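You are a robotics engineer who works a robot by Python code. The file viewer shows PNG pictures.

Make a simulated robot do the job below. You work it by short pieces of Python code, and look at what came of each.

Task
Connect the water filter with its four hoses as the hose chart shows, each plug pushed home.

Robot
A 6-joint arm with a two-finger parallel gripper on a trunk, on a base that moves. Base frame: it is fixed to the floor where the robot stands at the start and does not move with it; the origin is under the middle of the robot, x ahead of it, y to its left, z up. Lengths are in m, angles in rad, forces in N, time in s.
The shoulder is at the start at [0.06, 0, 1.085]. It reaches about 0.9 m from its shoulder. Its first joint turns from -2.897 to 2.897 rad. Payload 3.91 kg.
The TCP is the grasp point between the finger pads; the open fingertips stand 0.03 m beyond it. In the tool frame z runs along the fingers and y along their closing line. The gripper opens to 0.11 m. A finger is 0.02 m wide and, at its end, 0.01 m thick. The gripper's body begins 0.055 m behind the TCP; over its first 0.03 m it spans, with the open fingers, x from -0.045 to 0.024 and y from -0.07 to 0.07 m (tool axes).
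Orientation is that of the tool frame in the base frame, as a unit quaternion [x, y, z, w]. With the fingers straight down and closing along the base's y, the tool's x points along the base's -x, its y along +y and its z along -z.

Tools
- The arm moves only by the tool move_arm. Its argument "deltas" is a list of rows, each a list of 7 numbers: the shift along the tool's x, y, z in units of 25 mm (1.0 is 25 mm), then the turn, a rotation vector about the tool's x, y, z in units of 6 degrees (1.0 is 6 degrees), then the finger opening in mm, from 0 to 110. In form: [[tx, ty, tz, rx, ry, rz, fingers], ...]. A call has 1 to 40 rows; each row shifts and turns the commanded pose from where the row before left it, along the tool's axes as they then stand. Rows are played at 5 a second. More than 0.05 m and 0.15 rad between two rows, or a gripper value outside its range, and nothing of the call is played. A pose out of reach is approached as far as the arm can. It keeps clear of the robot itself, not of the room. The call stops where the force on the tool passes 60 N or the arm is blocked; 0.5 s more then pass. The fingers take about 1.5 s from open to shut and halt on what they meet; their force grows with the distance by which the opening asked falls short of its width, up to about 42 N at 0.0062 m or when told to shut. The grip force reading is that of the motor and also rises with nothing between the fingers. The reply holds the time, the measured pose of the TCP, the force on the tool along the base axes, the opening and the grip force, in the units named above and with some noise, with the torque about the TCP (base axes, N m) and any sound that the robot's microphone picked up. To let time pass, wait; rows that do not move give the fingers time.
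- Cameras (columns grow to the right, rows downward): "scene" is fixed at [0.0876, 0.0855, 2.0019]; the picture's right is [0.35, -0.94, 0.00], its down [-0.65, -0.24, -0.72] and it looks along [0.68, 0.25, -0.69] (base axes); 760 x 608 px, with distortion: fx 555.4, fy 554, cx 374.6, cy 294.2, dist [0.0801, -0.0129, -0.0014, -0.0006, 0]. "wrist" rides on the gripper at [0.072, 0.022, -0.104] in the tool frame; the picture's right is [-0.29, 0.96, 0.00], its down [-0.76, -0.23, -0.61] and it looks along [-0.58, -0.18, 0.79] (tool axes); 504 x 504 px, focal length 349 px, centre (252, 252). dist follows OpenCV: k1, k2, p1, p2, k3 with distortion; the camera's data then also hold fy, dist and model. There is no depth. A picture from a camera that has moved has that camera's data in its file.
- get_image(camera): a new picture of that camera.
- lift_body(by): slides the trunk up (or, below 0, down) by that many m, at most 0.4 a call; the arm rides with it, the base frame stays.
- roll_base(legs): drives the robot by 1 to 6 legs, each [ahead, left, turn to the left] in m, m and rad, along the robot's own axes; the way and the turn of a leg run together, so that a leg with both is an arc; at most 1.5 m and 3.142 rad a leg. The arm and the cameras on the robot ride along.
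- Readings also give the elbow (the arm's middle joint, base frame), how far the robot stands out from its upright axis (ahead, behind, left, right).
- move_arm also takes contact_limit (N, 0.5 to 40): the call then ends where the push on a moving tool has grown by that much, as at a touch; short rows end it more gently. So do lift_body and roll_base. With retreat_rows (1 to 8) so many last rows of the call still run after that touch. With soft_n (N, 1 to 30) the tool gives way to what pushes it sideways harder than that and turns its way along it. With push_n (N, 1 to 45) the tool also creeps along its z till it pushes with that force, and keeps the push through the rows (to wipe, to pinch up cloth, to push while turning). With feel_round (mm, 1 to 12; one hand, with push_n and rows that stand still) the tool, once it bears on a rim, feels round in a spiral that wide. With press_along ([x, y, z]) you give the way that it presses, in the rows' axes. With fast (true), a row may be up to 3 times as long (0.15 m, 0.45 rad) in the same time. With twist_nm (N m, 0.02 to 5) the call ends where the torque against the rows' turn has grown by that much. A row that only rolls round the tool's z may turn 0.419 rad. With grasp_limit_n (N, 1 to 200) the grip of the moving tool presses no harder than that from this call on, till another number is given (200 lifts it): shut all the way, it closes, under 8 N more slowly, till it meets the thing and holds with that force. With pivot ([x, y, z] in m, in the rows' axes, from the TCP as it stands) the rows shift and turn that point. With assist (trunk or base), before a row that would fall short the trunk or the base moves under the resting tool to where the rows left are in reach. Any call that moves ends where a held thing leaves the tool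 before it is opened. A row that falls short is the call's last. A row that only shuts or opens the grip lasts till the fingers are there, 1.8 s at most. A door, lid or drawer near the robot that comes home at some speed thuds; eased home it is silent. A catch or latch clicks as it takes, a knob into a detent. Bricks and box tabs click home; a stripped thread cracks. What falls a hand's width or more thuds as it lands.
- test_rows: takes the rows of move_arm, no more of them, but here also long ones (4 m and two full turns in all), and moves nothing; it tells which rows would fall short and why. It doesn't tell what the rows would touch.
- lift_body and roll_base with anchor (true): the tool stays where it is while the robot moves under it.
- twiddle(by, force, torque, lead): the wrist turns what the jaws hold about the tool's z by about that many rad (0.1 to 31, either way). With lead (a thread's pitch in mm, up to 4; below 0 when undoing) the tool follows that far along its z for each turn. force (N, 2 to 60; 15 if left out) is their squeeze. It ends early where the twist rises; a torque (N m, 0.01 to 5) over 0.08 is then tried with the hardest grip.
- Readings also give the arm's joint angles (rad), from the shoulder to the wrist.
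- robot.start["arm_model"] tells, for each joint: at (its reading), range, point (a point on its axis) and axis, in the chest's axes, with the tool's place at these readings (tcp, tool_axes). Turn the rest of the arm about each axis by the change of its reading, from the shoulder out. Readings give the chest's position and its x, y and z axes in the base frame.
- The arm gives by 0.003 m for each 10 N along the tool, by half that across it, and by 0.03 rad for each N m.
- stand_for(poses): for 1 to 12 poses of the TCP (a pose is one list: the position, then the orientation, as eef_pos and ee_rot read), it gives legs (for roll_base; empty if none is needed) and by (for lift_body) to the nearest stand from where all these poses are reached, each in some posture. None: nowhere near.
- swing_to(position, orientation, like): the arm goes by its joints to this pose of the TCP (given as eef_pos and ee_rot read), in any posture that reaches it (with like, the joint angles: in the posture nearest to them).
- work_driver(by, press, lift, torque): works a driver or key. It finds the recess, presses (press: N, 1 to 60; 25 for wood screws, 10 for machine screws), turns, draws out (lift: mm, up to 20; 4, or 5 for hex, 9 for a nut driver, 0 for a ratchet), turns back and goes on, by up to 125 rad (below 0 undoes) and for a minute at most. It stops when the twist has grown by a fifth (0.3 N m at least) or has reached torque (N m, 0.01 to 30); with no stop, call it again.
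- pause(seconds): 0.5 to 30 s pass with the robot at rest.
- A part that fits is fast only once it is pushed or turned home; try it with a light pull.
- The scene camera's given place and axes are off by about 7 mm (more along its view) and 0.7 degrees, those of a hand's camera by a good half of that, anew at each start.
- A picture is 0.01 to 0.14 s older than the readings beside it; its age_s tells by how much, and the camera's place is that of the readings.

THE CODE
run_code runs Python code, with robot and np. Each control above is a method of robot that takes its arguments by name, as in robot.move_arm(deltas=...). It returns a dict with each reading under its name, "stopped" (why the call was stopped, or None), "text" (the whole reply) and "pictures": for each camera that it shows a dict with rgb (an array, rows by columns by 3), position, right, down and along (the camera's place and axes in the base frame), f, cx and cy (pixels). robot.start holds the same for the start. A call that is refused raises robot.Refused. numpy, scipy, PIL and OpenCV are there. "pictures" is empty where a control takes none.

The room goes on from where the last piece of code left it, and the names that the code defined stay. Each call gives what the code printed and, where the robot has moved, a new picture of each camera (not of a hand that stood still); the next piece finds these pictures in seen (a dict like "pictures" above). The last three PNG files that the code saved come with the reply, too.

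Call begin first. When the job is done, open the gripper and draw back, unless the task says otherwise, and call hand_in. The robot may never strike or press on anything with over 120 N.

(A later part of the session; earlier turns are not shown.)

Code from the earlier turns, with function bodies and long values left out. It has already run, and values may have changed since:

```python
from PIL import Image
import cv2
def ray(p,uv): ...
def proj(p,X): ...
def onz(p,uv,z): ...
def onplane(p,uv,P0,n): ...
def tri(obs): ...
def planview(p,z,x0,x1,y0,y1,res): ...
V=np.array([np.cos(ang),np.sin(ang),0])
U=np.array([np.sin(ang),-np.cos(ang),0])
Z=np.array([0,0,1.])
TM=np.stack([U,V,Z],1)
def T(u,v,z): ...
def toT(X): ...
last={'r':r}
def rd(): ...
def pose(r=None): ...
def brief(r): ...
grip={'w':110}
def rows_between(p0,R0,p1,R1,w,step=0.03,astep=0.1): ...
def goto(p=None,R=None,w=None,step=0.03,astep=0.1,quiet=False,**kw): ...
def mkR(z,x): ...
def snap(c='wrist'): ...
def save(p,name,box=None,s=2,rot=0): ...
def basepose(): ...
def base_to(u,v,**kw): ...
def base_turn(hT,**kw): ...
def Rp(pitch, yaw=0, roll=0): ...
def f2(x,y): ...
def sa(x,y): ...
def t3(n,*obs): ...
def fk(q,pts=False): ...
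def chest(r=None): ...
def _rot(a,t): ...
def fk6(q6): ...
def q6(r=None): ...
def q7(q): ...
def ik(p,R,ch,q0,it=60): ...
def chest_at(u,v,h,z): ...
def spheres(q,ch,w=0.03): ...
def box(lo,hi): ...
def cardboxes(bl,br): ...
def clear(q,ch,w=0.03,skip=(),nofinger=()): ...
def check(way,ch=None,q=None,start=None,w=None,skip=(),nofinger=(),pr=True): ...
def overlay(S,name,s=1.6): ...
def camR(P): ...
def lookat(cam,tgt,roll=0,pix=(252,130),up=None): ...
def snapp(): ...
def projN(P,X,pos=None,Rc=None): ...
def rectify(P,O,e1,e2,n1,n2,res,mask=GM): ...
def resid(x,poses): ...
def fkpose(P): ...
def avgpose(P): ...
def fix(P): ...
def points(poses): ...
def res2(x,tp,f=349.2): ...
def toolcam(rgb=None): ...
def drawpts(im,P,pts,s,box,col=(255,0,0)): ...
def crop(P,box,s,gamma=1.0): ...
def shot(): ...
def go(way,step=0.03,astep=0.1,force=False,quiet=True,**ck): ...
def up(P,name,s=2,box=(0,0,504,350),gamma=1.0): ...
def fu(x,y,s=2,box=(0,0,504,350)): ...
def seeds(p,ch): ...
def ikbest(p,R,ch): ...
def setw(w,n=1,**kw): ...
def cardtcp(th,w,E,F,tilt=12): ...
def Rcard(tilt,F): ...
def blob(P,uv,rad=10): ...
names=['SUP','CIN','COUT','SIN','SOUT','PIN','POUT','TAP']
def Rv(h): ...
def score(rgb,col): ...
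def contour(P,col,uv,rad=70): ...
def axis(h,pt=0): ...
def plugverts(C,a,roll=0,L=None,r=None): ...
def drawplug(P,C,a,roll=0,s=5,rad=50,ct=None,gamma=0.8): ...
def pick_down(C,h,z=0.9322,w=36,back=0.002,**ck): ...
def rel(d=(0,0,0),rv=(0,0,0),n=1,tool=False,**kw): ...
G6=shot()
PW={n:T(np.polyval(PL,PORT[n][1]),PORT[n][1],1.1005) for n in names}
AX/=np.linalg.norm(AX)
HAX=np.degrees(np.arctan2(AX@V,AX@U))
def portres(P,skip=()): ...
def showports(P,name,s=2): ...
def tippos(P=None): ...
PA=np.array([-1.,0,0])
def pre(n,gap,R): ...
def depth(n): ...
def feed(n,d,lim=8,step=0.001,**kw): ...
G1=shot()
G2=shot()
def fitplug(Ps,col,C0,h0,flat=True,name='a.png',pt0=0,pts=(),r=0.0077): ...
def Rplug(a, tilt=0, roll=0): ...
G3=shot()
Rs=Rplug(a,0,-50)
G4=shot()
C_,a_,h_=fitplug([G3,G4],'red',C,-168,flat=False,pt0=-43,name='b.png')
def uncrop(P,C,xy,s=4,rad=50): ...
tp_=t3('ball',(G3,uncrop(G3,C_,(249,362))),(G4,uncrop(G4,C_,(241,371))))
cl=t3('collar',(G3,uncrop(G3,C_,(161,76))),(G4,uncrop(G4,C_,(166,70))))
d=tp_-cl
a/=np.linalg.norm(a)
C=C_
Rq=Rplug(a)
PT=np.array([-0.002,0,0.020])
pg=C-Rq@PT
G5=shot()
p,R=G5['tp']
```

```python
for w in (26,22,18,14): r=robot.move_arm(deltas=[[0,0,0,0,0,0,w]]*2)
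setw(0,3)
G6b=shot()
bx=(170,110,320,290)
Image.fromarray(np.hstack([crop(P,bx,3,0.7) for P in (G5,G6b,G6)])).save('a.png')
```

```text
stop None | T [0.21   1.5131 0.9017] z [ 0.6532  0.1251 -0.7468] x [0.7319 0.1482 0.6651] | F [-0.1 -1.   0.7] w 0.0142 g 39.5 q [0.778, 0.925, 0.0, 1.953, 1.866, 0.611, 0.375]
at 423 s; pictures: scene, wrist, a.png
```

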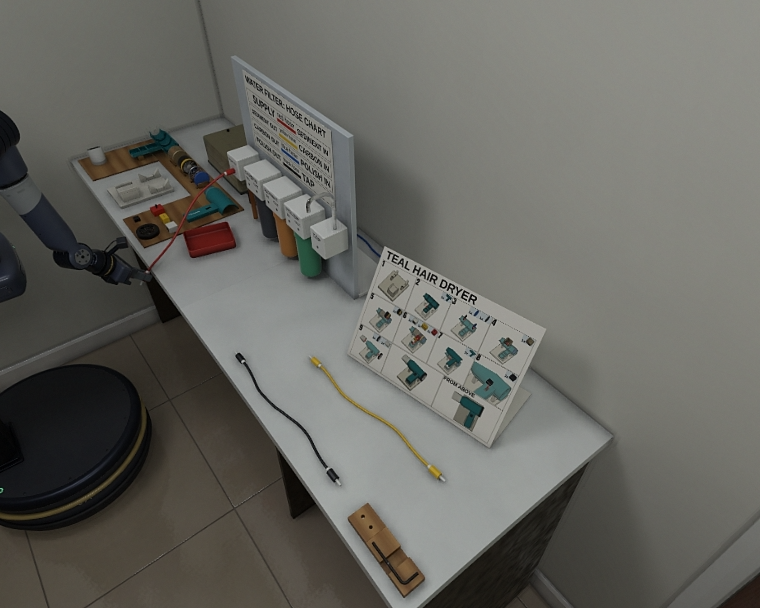

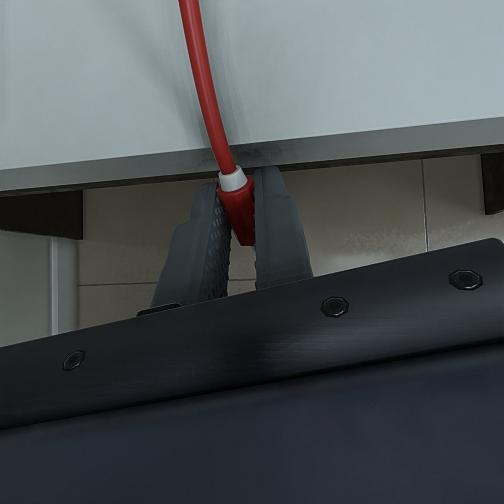

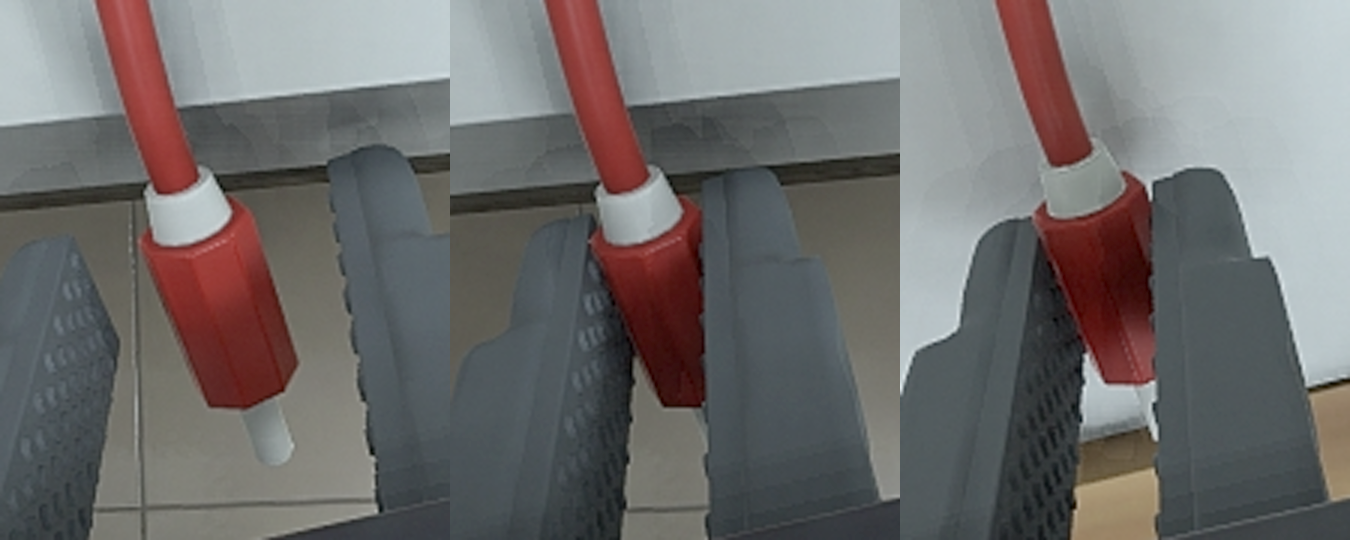

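```python
PT=np.array([-0.003,0,0.0195])
def tether(p,R,n): return np.linalg.norm(p+R@(PT+[0.02,0,0])-(PW[n]-0.032*AX))
p,R=pose()
way=[(T(0.205,1.51,0.95),Rplug(axis(np.radians(-168),np.radians(-35)))),(T(0.24,1.50,1.04),Rv(-165)),(T(0.31,1.42,1.10),Rv(-100))]
print(tether(p,R,'SUP'),[tether(*w,'SUP') for w in way])
go(way,step=0.012,astep=0.05)
Sa=snap('scene')
r=base_to(-0.08,1.50,anchor=True);brief(r)
Image.fromarray(np.hstack([crop(P,(110,110,340,340),3) for P in (Sa,snap('scene'))])).save('a.png')
```

```text
0.36425974265742034 [np.float64(0.34628380640952827), np.float64(0.29482914777031355), np.float64(0.25210741764518135)]
stop None | T [0.3098 1.4177 1.0985] z [ 0.005   0.0039 -1.    ] x [0.1773 0.9842 0.0047] | F [-0.1 -0.4 -0.8] w 0.0142 g 38.7 q [0.571, 0.803, 0.0, 1.025, 0.005, 1.312, 1.171]
base [-0.081  1.496 -0.008] None
stop None | T [0.3075 1.4179 1.0992] z [ 0.005   0.0039 -1.    ] x [0.1791 0.9838 0.0047] | F [ 0.2 -0.6  0.4] w 0.0142 g 39.5 q [0.241, 0.258, 0.0, 1.857, 0.005, 1.023, 1.501]
at 438 s; pictures: scene, wrist, a.png
```

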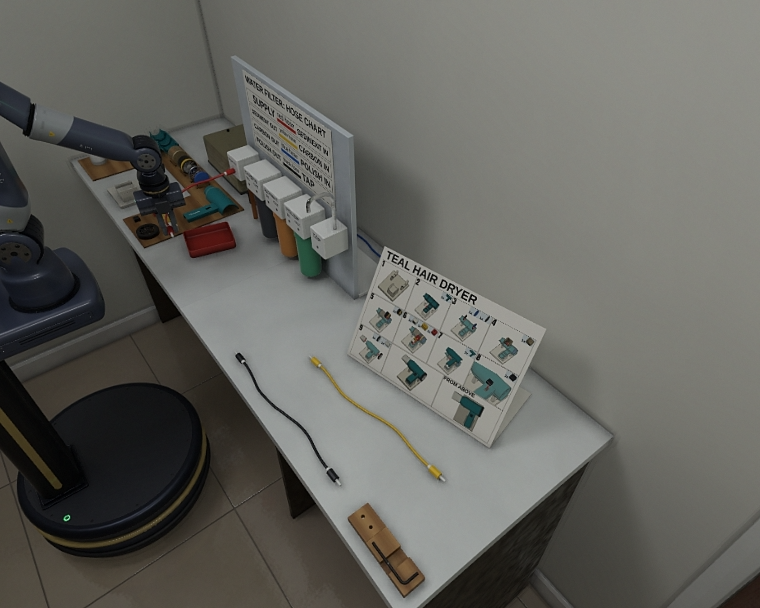

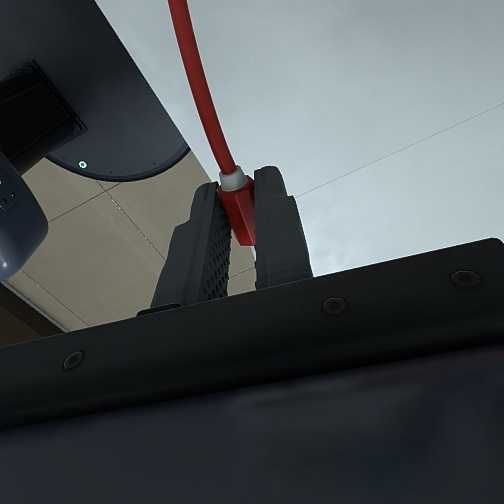

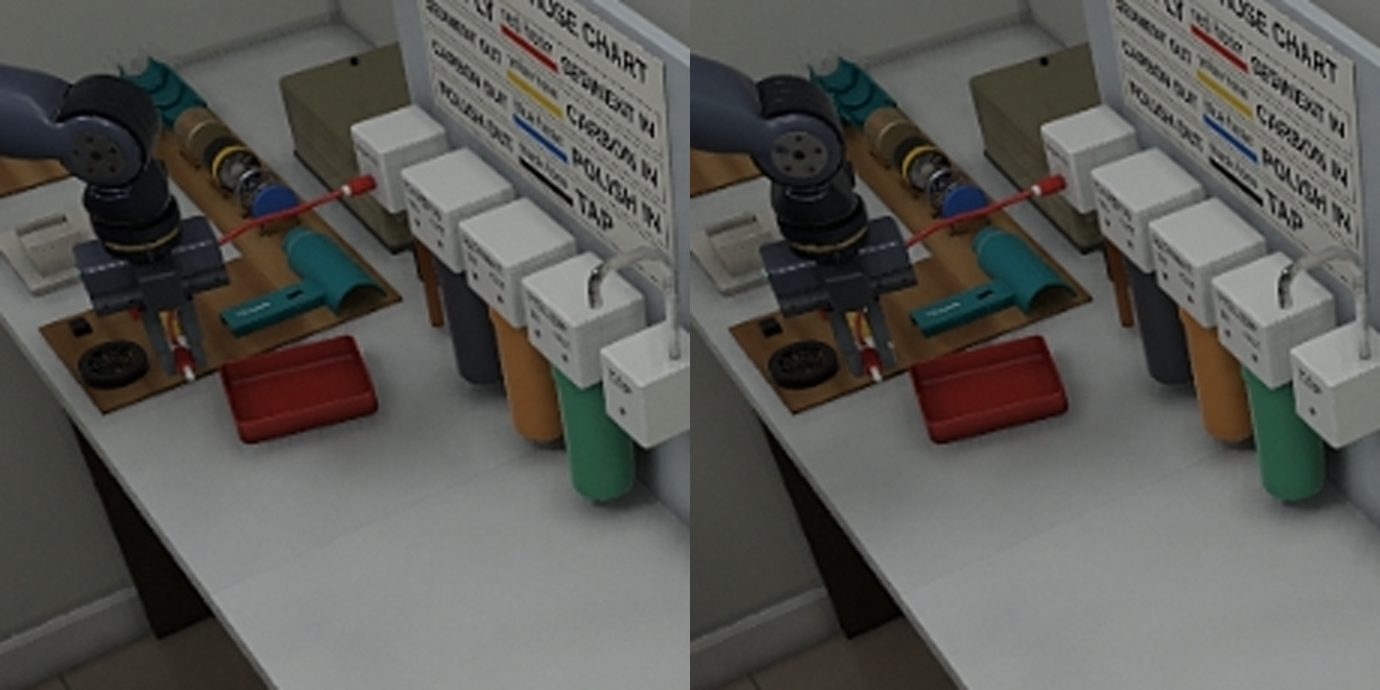

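```python
R=Rv(HAX)
def tippos(P=None):
    p,R=(P['tp'] if P else pose());return p+R@(PT+0.030*PA)
def pre(n,gap,R): return PW[n]-AX*gap-R@(PT+0.030*PA)
for n in names: PW[n][2]=1.1000
go([(T(0.41,1.34,1.12),Rv(-50)),(pre('SIN',0.025,R),R),(pre('SIN',0.008,R),R)],step=0.012,astep=0.05)
I3=shot();print(portres(I3));showports(I3,'b.png');print('tip-port',toT(tippos(I3)-PW['SIN']))
save(snap('scene'),'a.png',box=(140,110,360,330),s=4)
```

```text
stop None | T [0.5287 1.3464 1.1186] z [ 0.0063 -0.0002 -1.    ] x [-0.9999 -0.0143 -0.0063] | F [ 0.3 -0.1 -0.4] w 0.0142 g 39.1 q [0.265, 0.808, 0.0, 0.956, 0.002, 1.372, -0.288]
{'COUT': array([-0.    ,  0.0003,  0.0009]), 'SOUT': array([-0.    ,  0.0036,  0.0043]), 'PIN': array([-0.    ,  0.0009,  0.001 ])}
tip-port [-0.0085 -0.0007 -0.0002]
at 448 s; pictures: scene, wrist, b.png, a.png
```

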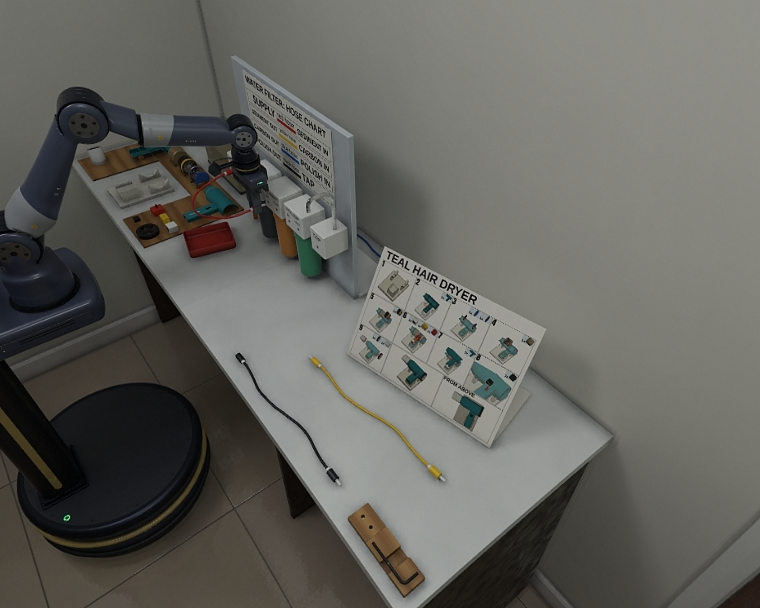

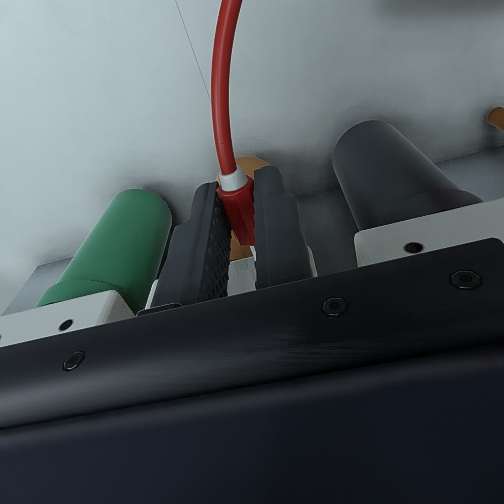

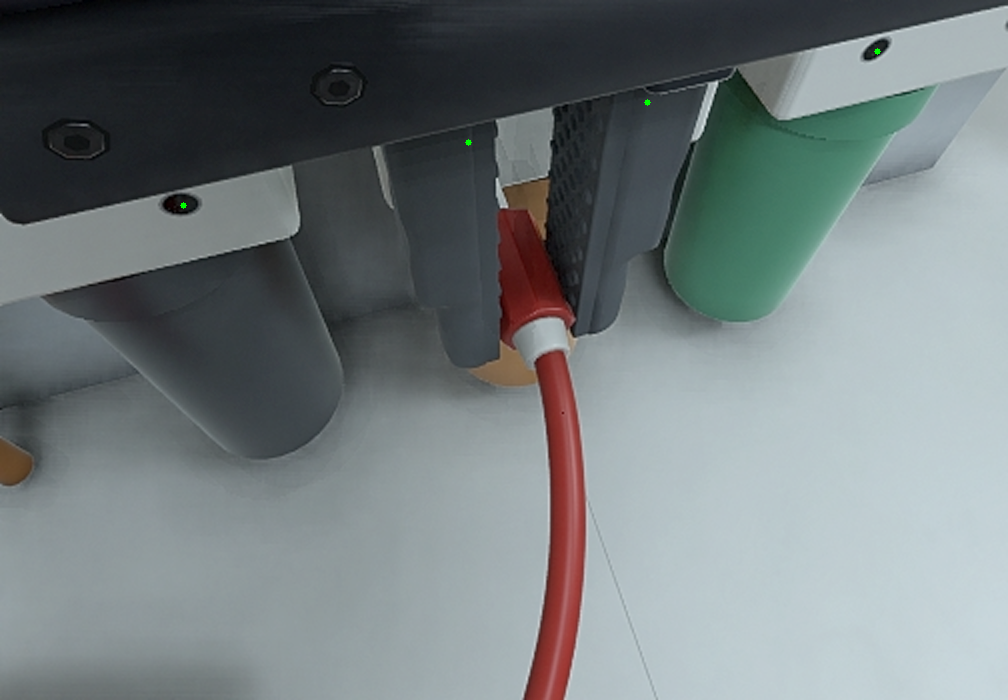

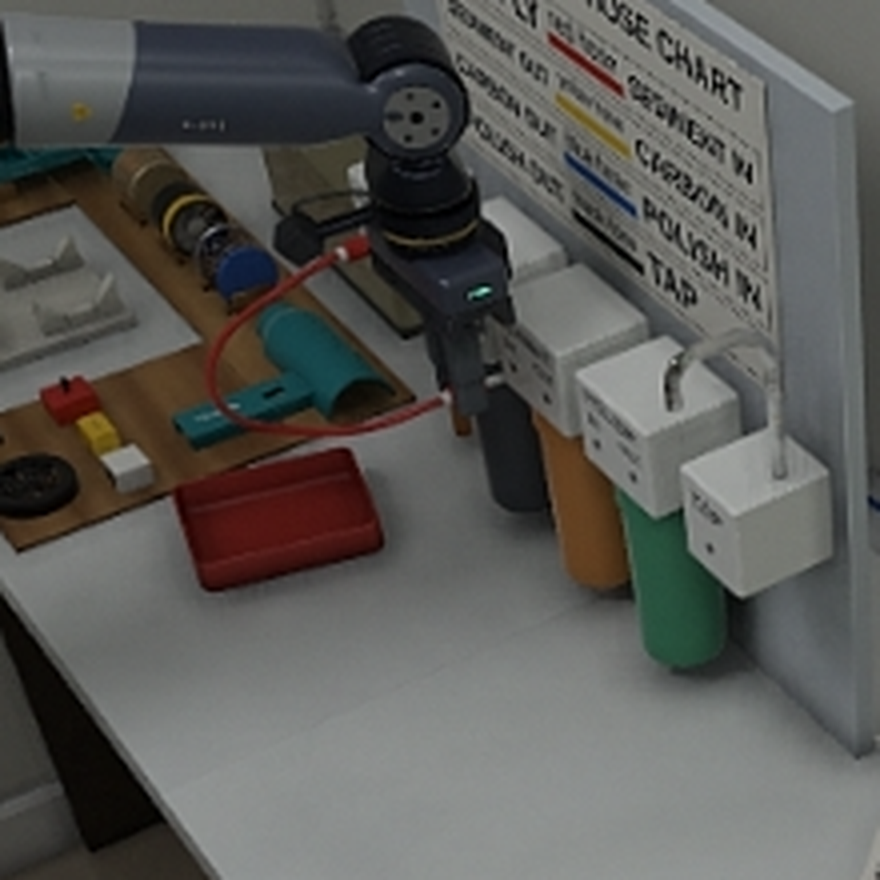

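```python
rel(0.0015*V+0.0013*Z)
def push_home(n,first=0.013):
    if feed(n,first,lim=6): print('blocked at the mouth');return False
    for i in range(16):
        st=feed(n,0.003 if depth(n)[0]<0.010 else 0.002,lim=12)
        if st or toT(last['r']['mean force'])[0]<-20: break
    return True
push_home('SIN')
I4=shot();save(I4,'a.png',box=(170,130,320,300),s=5,rot=180)
```

```text
stop None | T [0.5289 1.3489 1.1199] z [ 0.0063 -0.0002 -1.    ] x [-0.9999 -0.0143 -0.0063] | F [-0.2  0.2 -0.4] w 0.0142 g 39.3 q [0.264, 0.806, 0.0, 0.955, 0.002, 1.375, -0.284]
depth mm [3.7 1.9 1.6] F [-1.1 -0.3  2.4] tq [-0.02 -0.11 -0.01] w 0.0142 | None [] []
depth mm [7.  1.4 2. ] F [-4.1 -0.7  2.6] tq [-0.01  0.   -0.08] w 0.0142 | None [] []
depth mm [ 9.1 -0.6  2. ] F [-3.6 -0.7  1.8] tq [-0.01  0.    0.  ] w 0.0142 | None [] []
depth mm [12.1  0.4  2.5] F [-6.3 -0.8  1.7] tq [ 0.    0.09 -0.05] w 0.0142 | None [] []
depth mm [12.4  0.2  2.8] F [-9.6 -0.9  2.4] tq [ 0.    0.14 -0.03] w 0.0142 | None [] []
depth mm [13.   0.7  1.9] F [-12.1  -1.1   2.4] tq [ 0.    0.18 -0.05] w 0.0142 | None [] []
depth mm [16.1  0.5  2.5] F [-10.   -1.4   2.2] tq [-0.02  0.11 -0.03] w 0.0142 | None ['heard: snap'] []
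depth mm [18.4  0.8  1.5] F [-11.7  -1.5   2.2] tq [-0.02  0.18 -0.06] w 0.0142 | None [] []
depth mm [18.5  0.9  1.5] F [-16.   -1.6   2.2] tq [ 0.    0.22 -0.04] w 0.0142 | None [] []
depth mm [18.5  0.9  1.4] F [-22.8  -0.2   2.3] tq [-0.05  0.28 -0.05] w 0.0142 | None [] []
at 464 s; pictures: scene, wrist, a.png
```

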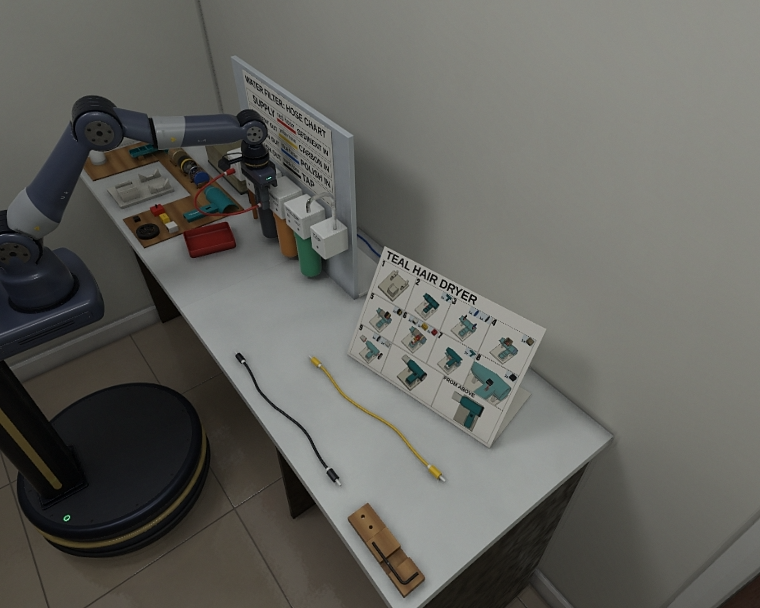

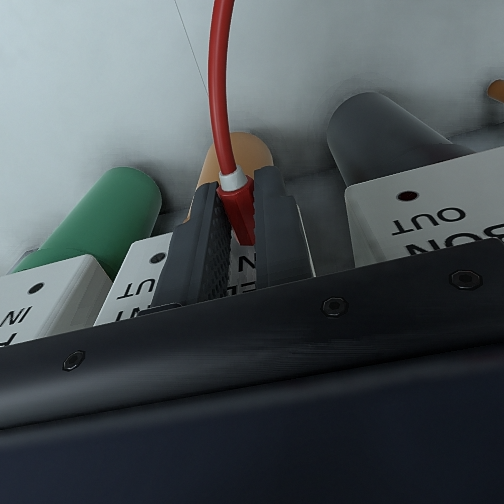

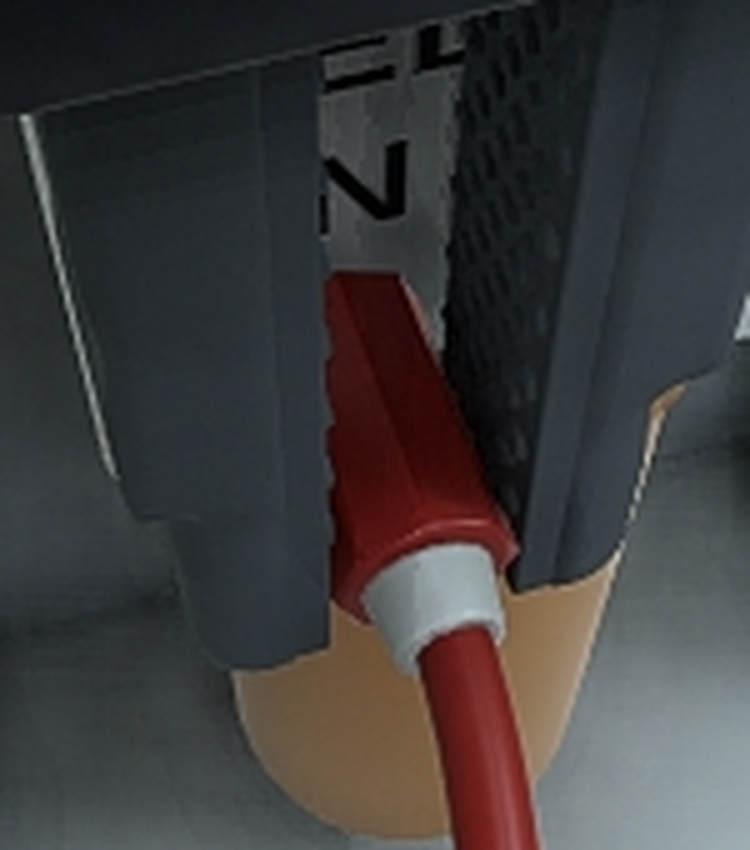

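```python
def pull_release(n,upv=Z):
    feed(n,-0.007,lim=None)
    for i in range(7):
        if toT(last['r']['mean force'])[0]>3.0: break
        feed(n,-0.001,lim=None)
    feed(n,0.0015,lim=None)
    setw(32,2);rel(0.055*upv,n=5)
pull_release('SIN')
go([(T(0.42,1.42,1.24),Rp(80))]);setw(110)
J1=shot();up(J1,'a.png');Sa=snap('scene')
go([(T(0.35,1.33,1.24),Rp(80,30))]);J2=shot();up(J2,'b.png')
```

```text
depth mm [18.5  0.9  1.6] F [-4.6 -1.8  2.2] tq [-0.04  0.06 -0.05] w 0.0142 | None [] []
depth mm [18.5  0.9  1.6] F [-1.4 -1.9  2. ] tq [-0.02 -0.05 -0.04] w 0.0142 | None [] []
depth mm [18.4  0.8  1.5] F [ 0.4 -0.7  2.1] tq [-0.04 -0.09 -0.01] w 0.0142 | None [] []
depth mm [18.5  0.8  1.6] F [ 3.4 -1.2  2. ] tq [-0.01 -0.17 -0.06] w 0.0142 | None [] []
depth mm [18.5  0.9  1.5] F [-0.6 -1.7  2.3] tq [ 0.01 -0.09 -0.08] w 0.0142 | None [] []
stop None | T [0.5539 1.3493 1.1199] z [ 0.0063 -0.0002 -1.    ] x [-0.9999 -0.0124 -0.0063] | F [ 0.3  0.8 -0.3] w 0.0325 g 0.0 q [0.25, 0.878, 0.0, 0.826, 0.002, 1.431, -0.271]
stop None | T [0.554  1.3488 1.1763] z [ 0.0063 -0.0002 -1.    ] x [-0.9999 -0.0124 -0.0063] | F [0.3 0.1 0.8] w 0.0325 g 0.1 q [0.25, 0.85, 0.0, 0.709, 0.002, 1.576, -0.271]
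stop None | T [0.419  1.4219 1.2403] z [ 0.1727 -0.0012 -0.985 ] x [-0.985  -0.0001 -0.1727] | F [-0.6 -0.4  0.5] w 0.0325 g 0.0 q [0.185, 0.297, 0.0, 1.363, 0.033, 1.311, -0.199]
stop None | T [0.4199 1.4208 1.2397] z [ 0.1713 -0.0036 -0.9852] x [-0.9852 -0.0003 -0.1713] | F [ 0.4 -0.1  1. ] w 0.11 g 0.1 q [0.187, 0.3, 0.0, 1.36, 0.031, 1.312, -0.199]
stop None | T [0.35   1.3302 1.2395] z [ 0.1508  0.0894 -0.9845] x [-0.8537 -0.4903 -0.1753] | F [0.3 0.6 0.6] w 0.11 g 0.0 q [0.503, 0.237, 0.0, 1.438, 0.155, 1.381, -1.056]
at 479 s; pictures: scene, wrist, a.png, b.png
```

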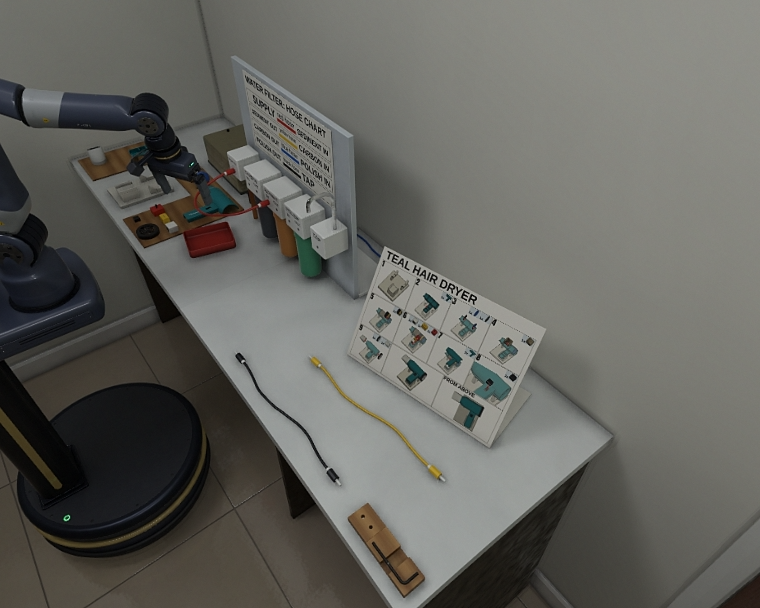

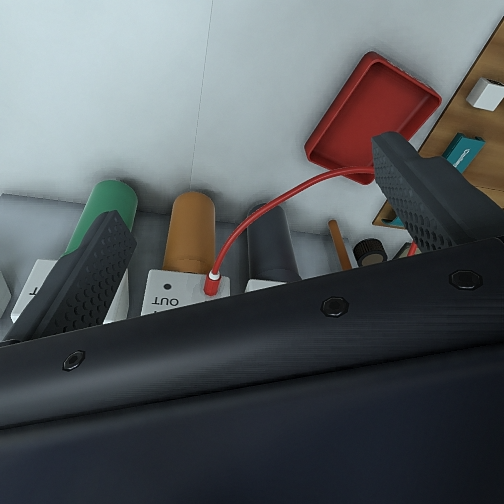

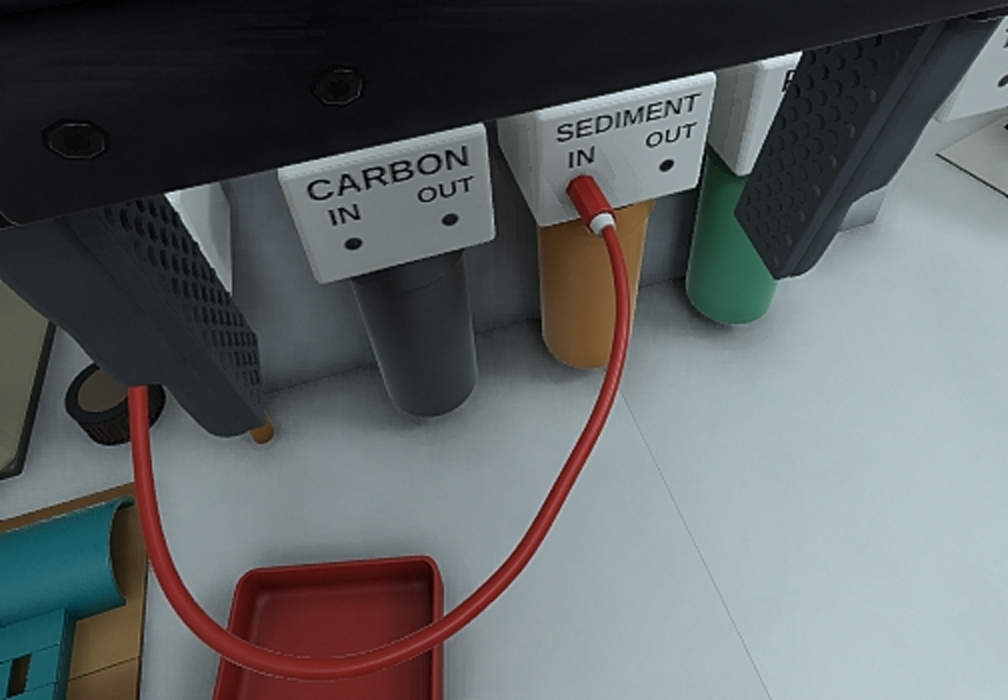

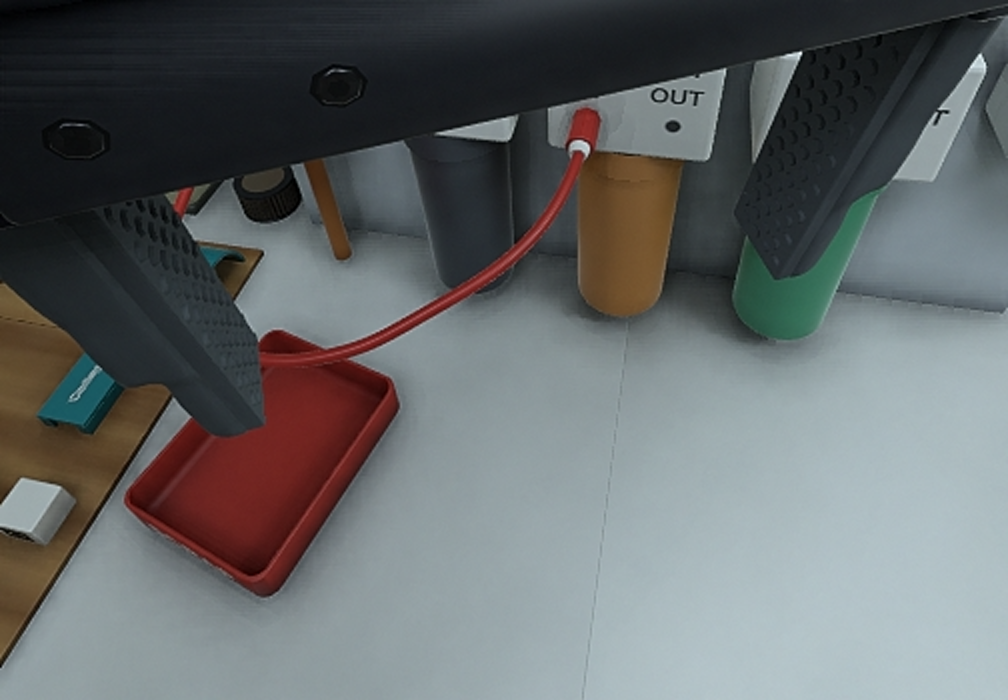

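```python
def curvepts(PA_,uvs,PB_,col):
    s=score(PB_['rgb'],col);out=[]
    for uv in uvs:
        o,d=ray(PA_,uv);ts=np.arange(0.1,0.5,0.001);X=o+ts[:,None]*d;q=np.array([proj(PB_,x) for x in X])
        v=cv2.remap(s.astype(np.float32),q[None,:,0].astype(np.float32),q[None,:,1].astype(np.float32),cv2.INTER_LINEAR)[0];m=v>1
        lab=np.cumsum(np.r_[m[0],m[1:]&~m[:-1]])*m;print([toT(X[lab==k].mean(0)).round(3) for k in range(1,lab.max()+1)])
curvepts(J1,[fu(430,637),fu(540,530),fu(610,390)],J2,'red')
go([(T(0.33,1.45,1.25),Rv(0))])
base_to(-0.10,0.88)
C0=T(0.433,0.921,0.908)
go([(T(0.40,0.90,1.15),Rv(60)),(C0+T(-0.01,0,0.10),Rv(93))],w=0.11);G1=shot()
C,a,h=fitplug([G1],'yellow',C0,93)
```

```text
[array([0.436, 1.466, 0.991])]
[array([0.432, 1.416, 1.075])]
[array([0.47 , 1.374, 1.086])]
stop None | T [0.3292 1.4494 1.2508] z [ 0.0006 -0.0019 -1.    ] x [-1.     -0.0003 -0.0006] | F [-0.5 -0.8  0.1] w 0.11 g 0.2 q [0.136, 0.133, 0.0, 1.511, -0.002, 1.496, -0.145]
base [-0.097  0.878 -0.007] None
stop None | T [0.4237 0.9226 1.0084] z [-0.0027 -0.0009 -1.    ] x [ 0.0526 -0.9986  0.0007] | F [-0.2 -0.2  0.3] w 0.11 g 0.0 q [-0.094, 0.702, 0.0, 1.522, 0.002, 0.916, -1.538]
plug yellow [0.4385 0.9214 0.908 ] head 95.3 pitch 0.0 roll 22 r 0.0072 rms 0.40
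at 489 s; pictures: scene, wrist, a.png
```

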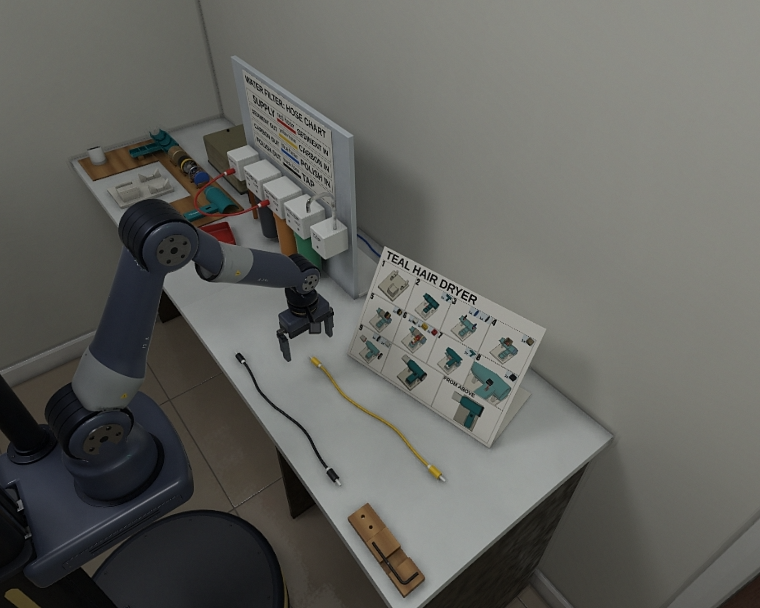

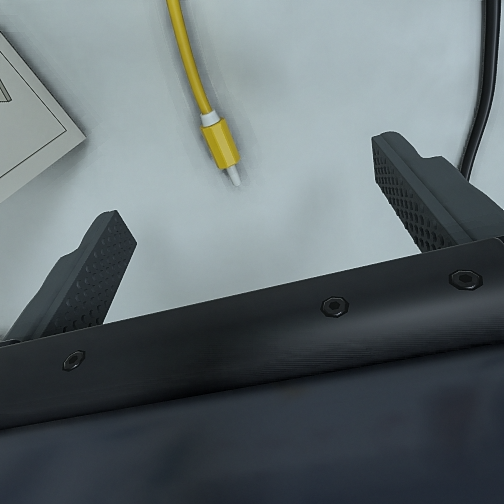

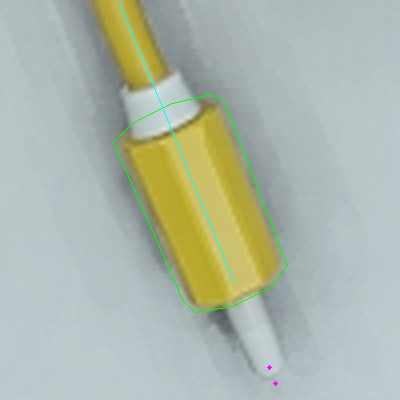

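```python
def pick_flat(col,C,h):
    global PT,PA
    pick_down(C,h,z=0.9318)
    G=shot();C3,a3,h3=fitplug([G],col,C,h,name=None);p,R=G['tp'];e=R.T@(C3-p);print('plug in tool',e,R.T@a3)
    if abs(e[0]+0.002)>0.0008 or abs(e[1])>0.0015:
        rel([e[0]+0.002,e[1],0],tool=True)
        G=shot();C3,a3,h3=fitplug([G],col,C,h,name=None);p,R=G['tp'];e=R.T@(C3-p);print('plug in tool',e,R.T@a3)
    for w in (24,18,14): robot.move_arm(deltas=[[0,0,0,0,0,0,w]]*2)
    setw(0,3);Gb=shot();rel([0,0,0.03],n=6);Gc=shot()
    PT=np.array([e[0],0,e[2]]);PA=np.array([-1.,0,0])
    Image.fromarray(np.hstack([crop(P,(170,110,320,290),3,0.7) for P in (G,Gb,Gc)])).save('a.png');return Gc
Gy=pick_flat('yellow',C,h)
```

```text
stop None | T [0.4383 0.9185 0.9665] z [ 0.0009  0.0018 -1.    ] x [ 0.0947 -0.9955 -0.0017] | F [-0.6  0.2  0.4] w 0.0359 g 0.1 q [-0.084, 0.812, 0.0, 1.484, 0.002, 0.843, -1.59]
stop None | T [0.4392 0.9199 0.9323] z [ 0.0009  0.0018 -1.    ] x [ 0.0947 -0.9955 -0.0017] | F [0.1 0.2 1.1] w 0.0359 g 0.0 q [-0.084, 0.883, 0.0, 1.482, 0.002, 0.773, -1.588]
plug yellow [0.4386 0.9211 0.908 ] head 95.4 pitch 0.0 roll 21 r 0.0072 rms 0.38
plug in tool [-0.003   0.0011  0.0252] [-1.     -0.0006  0.0014]
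stop None | T [0.4386 0.9192 0.9323] z [-0.0009  0.0027 -1.    ] x [ 0.0947 -0.9955 -0.0027] | F [-0.1 -0.4  0. ] w 0.0359 g 0.0 q [-0.087, 0.88, 0.0, 1.489, 0.002, 0.771, -1.587]
plug yellow [0.4373 0.9199 0.908 ] head 95.5 pitch 0.0 roll 22 r 0.0072 rms 0.36
plug in tool [-0.0015  0.      0.0249] [-1.     -0.0004  0.0012]
stop None | T [0.4385 0.9197 0.9321] z [-0.0018  0.0009 -1.    ] x [ 0.092  -0.9958 -0.001 ] | F [ 1.  -0.3  1.6] w 0.0142 g 36.7 q [-0.087, 0.881, 0.0, 1.485, 0.0, 0.775, -1.583]
stop None | T [0.437  0.9195 0.9622] z [-0.0045 -0.     -1.    ] x [ 0.092  -0.9958 -0.0004] | F [-0.8 -0.9 -0.6] w 0.0142 g 37.0 q [-0.089, 0.822, 0.0, 1.482, 0.0, 0.84, -1.583]
at 500 s; pictures: scene, wrist, a.png
```

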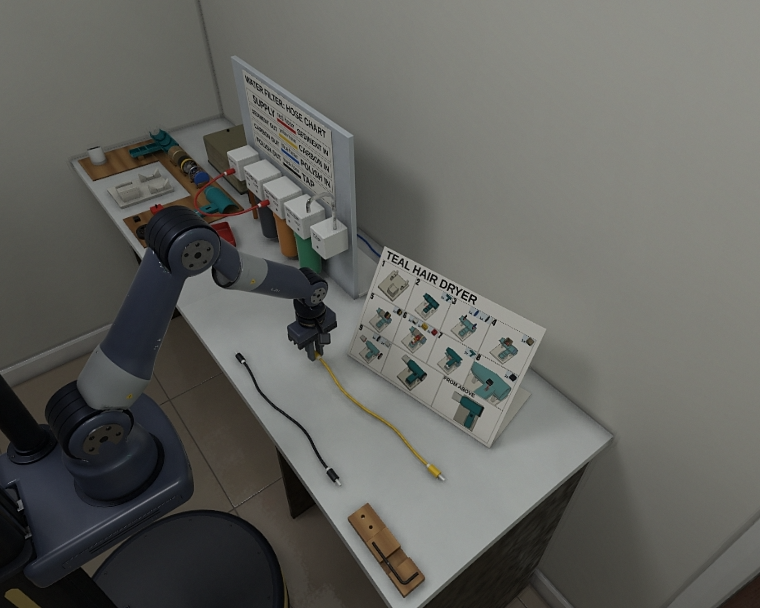

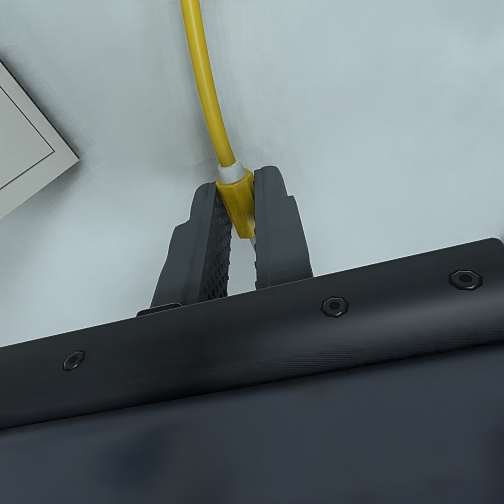

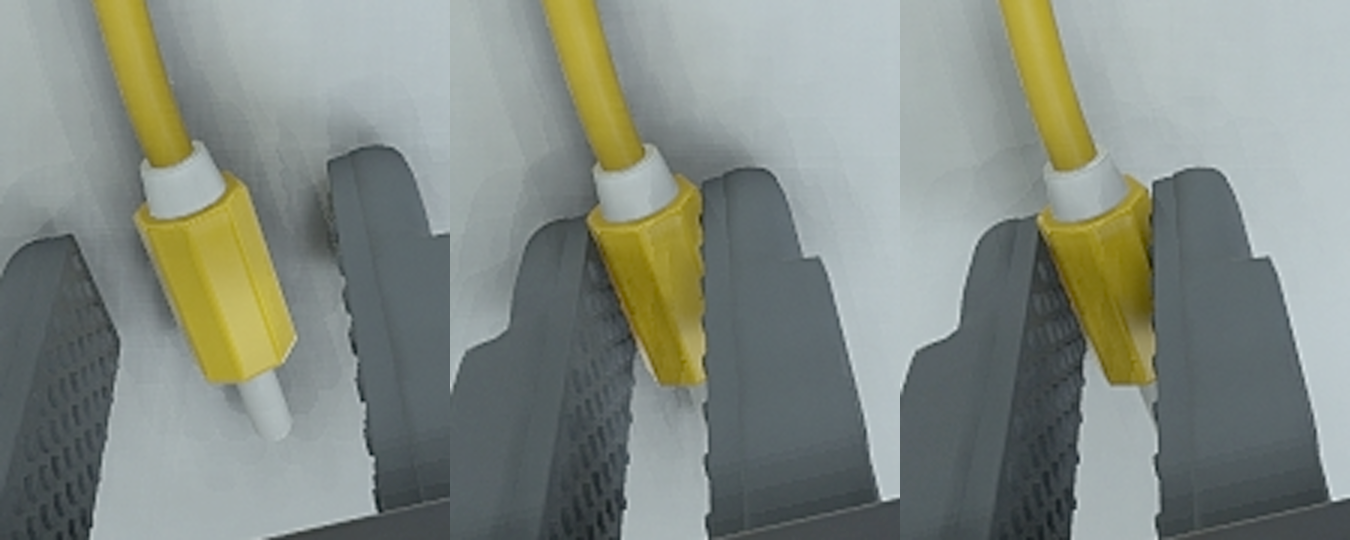

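```python
PT=np.array([-0.002,0,0.0240])
go([(T(0.43,0.88,1.12),Rv(93)),(T(0.41,0.84,1.34),Rv(90)),(T(0.42,0.92,1.34),Rv(45))],step=0.015,astep=0.06)
base_to(-0.08,1.16)
go([(T(0.47,1.24,1.32),Rv(0))],step=0.015,astep=0.06)
r=robot.pause(seconds=1.5);last['r']=r
ims=[crop(snap('scene'),(140,150,340,370),3)]
R=Rv(HAX)
for p in [T(0.485,1.25,1.27),T(0.495,1.275,1.20),pre('SOUT',0.025,R)]:
    go([(p,R)],step=0.01);ims.append(crop(snap('scene'),(140,150,340,370),3))
Image.fromarray(np.vstack([np.hstack(ims[:2]),np.hstack(ims[2:])])).save('a.png')
go([(pre('SOUT',0.008,R),R)],step=0.01)
I3=shot();print(portres(I3));showports(I3,'b.png');print('tip-port',toT(tippos(I3)-PW['SOUT']))
```

```text
stop None | T [0.4232 0.9218 1.3385] z [-0.0044 -0.001  -1.    ] x [-0.7079 -0.7063  0.0038] | F [0.1 0.3 0.4] w 0.0142 g 36.7 q [-0.094, 0.436, 0.0, 0.878, 0.002, 1.827, -0.696]
base [-0.081  1.167 -0.01 ] None
stop None | T [0.4691 1.2415 1.3205] z [ 0.  0. -1.] x [-1.      0.0041  0.    ] | F [-0.3  0.3 -0.4] w 0.0142 g 36.9 q [-0.162, 0.539, 0.0, 0.784, -0.002, 1.817, 0.161]
stop None | T [0.4837 1.2484 1.27  ] z [ 0.0031 -0.0033 -1.    ] x [-1.     -0.0061 -0.003 ] | F [-0.3 -0.7  0. ] w 0.0142 g 36.9 q [-0.175, 0.576, 0.0, 0.878, -0.003, 1.686, 0.164]
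stop None | T [0.4958 1.2767 1.1997] z [ 0.0011 -0.0038 -1.    ] x [-1.     -0.0061 -0.0011] | F [ 0.1 -0.7 -0.8] w 0.0142 g 37.2 q [-0.222, 0.641, 0.0, 0.988, -0.003, 1.515, 0.211]
stop None | T [0.5127 1.3019 1.126 ] z [-0.0042  0.0071 -1.    ] x [-0.9999 -0.0144  0.0041] | F [-0.  -0.1  0. ] w 0.0142 g 36.2 q [-0.257, 0.752, 0.0, 1.031, 0.009, 1.36, 0.234]
stop None | T [0.5298 1.3012 1.1232] z [ 0.0025 -0.0013 -1.    ] x [-1.     -0.0042 -0.0025] | F [ 0.2 -0.8  0.1] w 0.0142 g 36.3 q [-0.25, 0.799, 0.0, 0.956, 0.0, 1.382, 0.239]
{'POUT': array([-0.    ,  0.0005,  0.0003])}
tip-port [-0.0081 -0.0013 -0.0007]
at 529 s; pictures: scene, wrist, a.png, b.png
```

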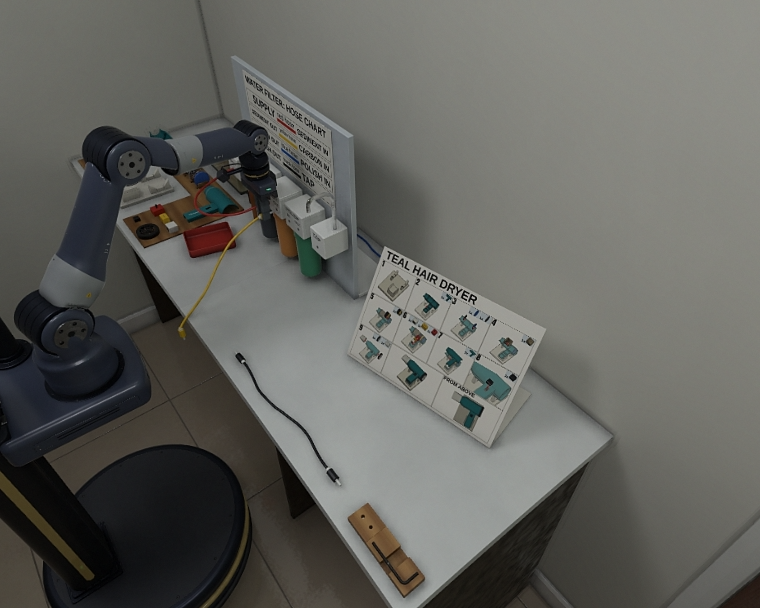

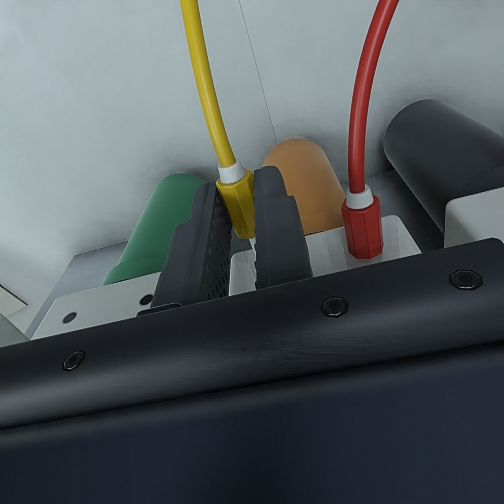

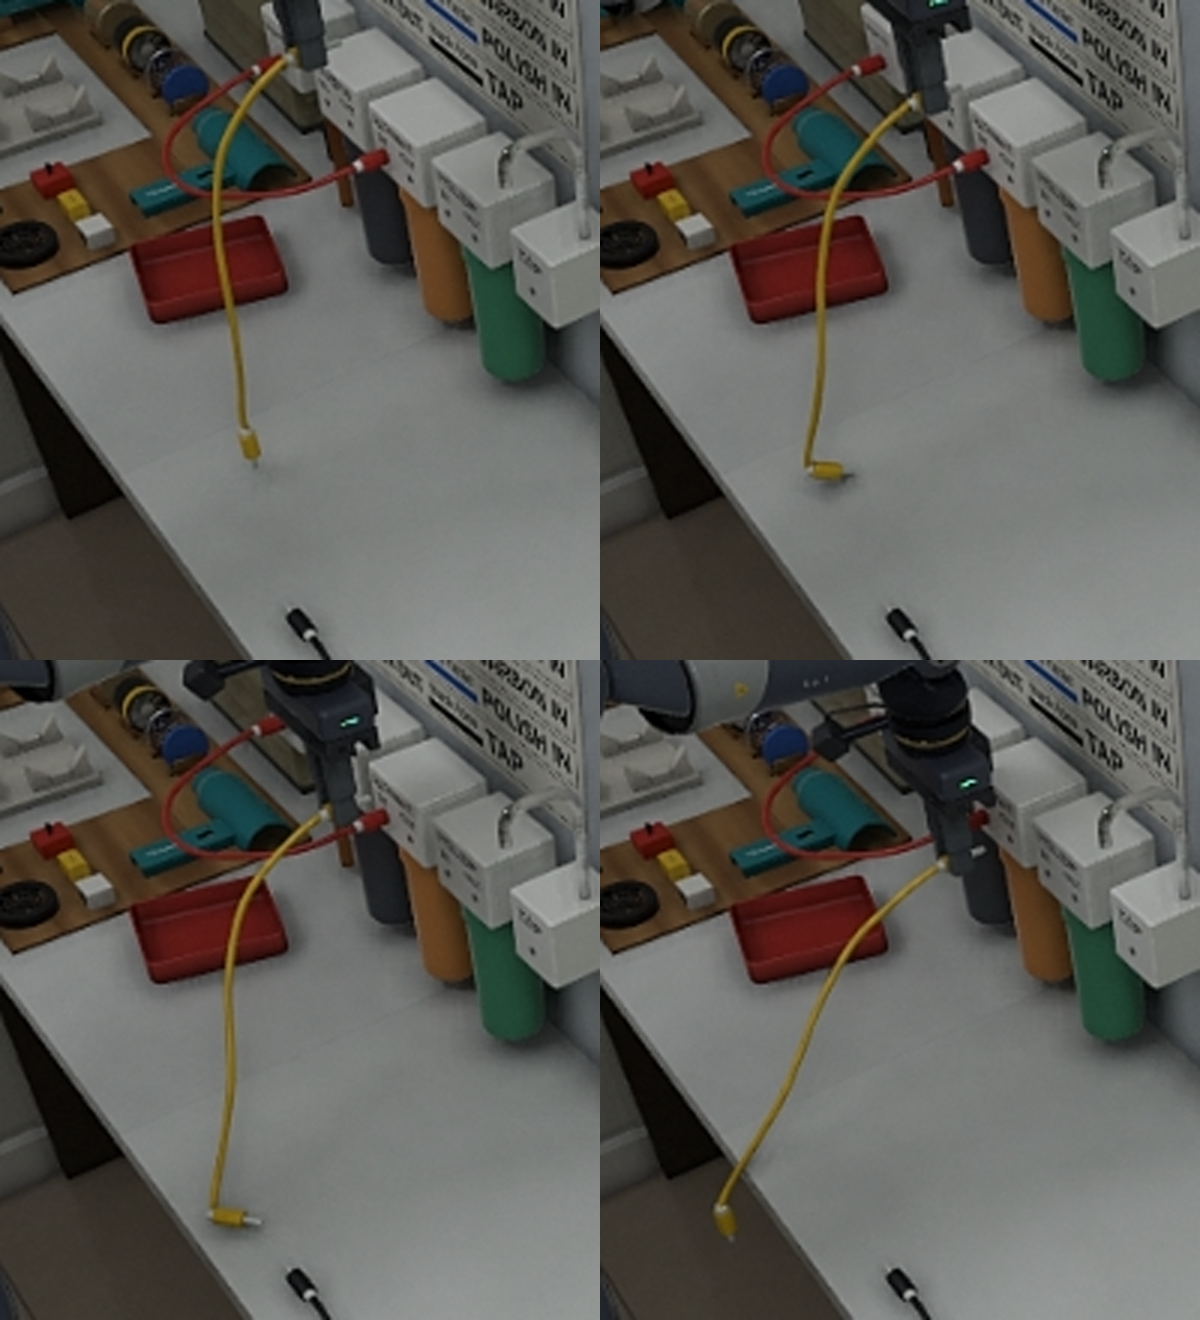

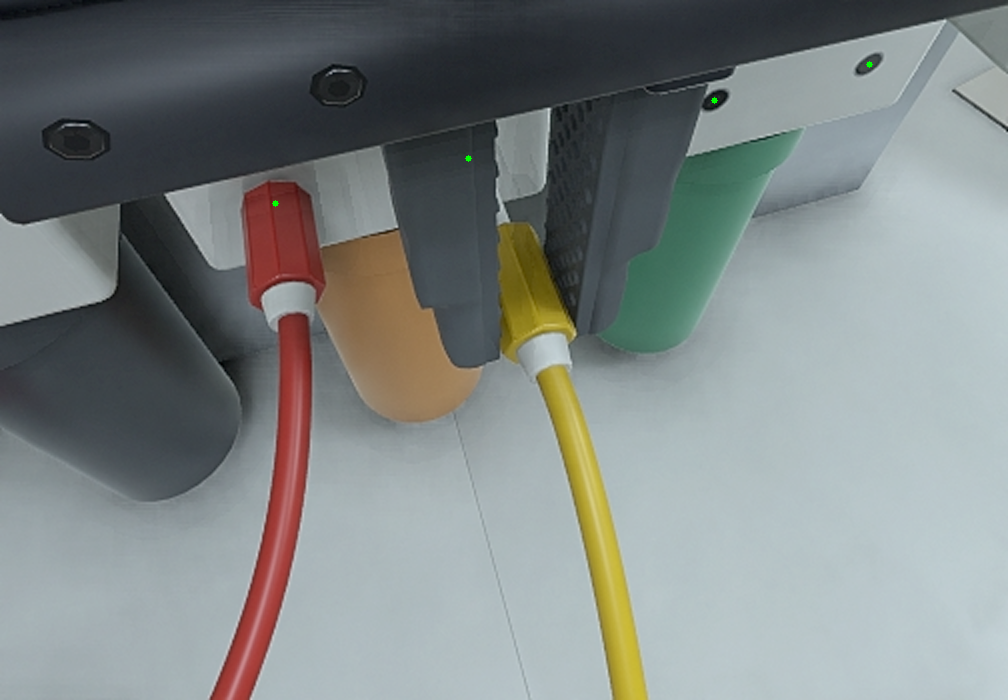

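```python
rel(0.0018*V+0.0012*Z)
push_home('SOUT')
I4=shot();save(I4,'a.png',box=(170,130,420,300),s=4,rot=180)
```

```text
stop None | T [0.529  1.3031 1.1253] z [ 0.0044 -0.0008 -1.    ] x [-1.     -0.0042 -0.0044] | F [ 0.1 -0.1  0.4] w 0.0142 g 36.9 q [-0.255, 0.799, 0.0, 0.955, 0.0, 1.384, 0.243]
depth mm [4.3 0.6 1.8] F [-0.6 -0.4 -0.7] tq [ 0.02 -0.03  0.04] w 0.0142 | None [] []
depth mm [7.  0.4 0.5] F [-2.8 -0.8  0.5] tq [-0.04  0.   -0.03] w 0.0142 | None [] []
depth mm [ 9.6  1.  -0.4] F [-3.6 -1.5 -0.1] tq [-0.02  0.06 -0.01] w 0.0142 | None [] []
depth mm [11.4  0.6  1.7] F [-4.5 -1.2 -0.2] tq [-0.03  0.08 -0.04] w 0.0142 | None [] []
depth mm [11.8  0.5  1.3] F [-7.7 -1.4  1.8] tq [-0.07  0.11 -0.05] w 0.0142 | None [] []
depth mm [13.7 -0.2  0.5] F [-10.8  -1.9   2. ] tq [-0.04  0.19 -0.05] w 0.0142 | None [] []
depth mm [13.4  1.3  0.5] F [-13.4  -2.2   2.6] tq [-0.1   0.23 -0.06] w 0.0142 | None [] []
depth mm [17.3  1.   2.1] F [-9.9 -2.1  1.8] tq [-0.01  0.17 -0.03] w 0.0142 | None ['heard: snap'] []
depth mm [17.6  0.9  2. ] F [-15.5  -3.    1.4] tq [-0.06  0.24 -0.02] w 0.0142 | None [] []
depth mm [17.7  0.9  2. ] F [-20.2  -2.1   2.2] tq [-0.11  0.33  0.01] w 0.0142 | None [] []
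at 546 s; pictures: scene, wrist, a.png
```

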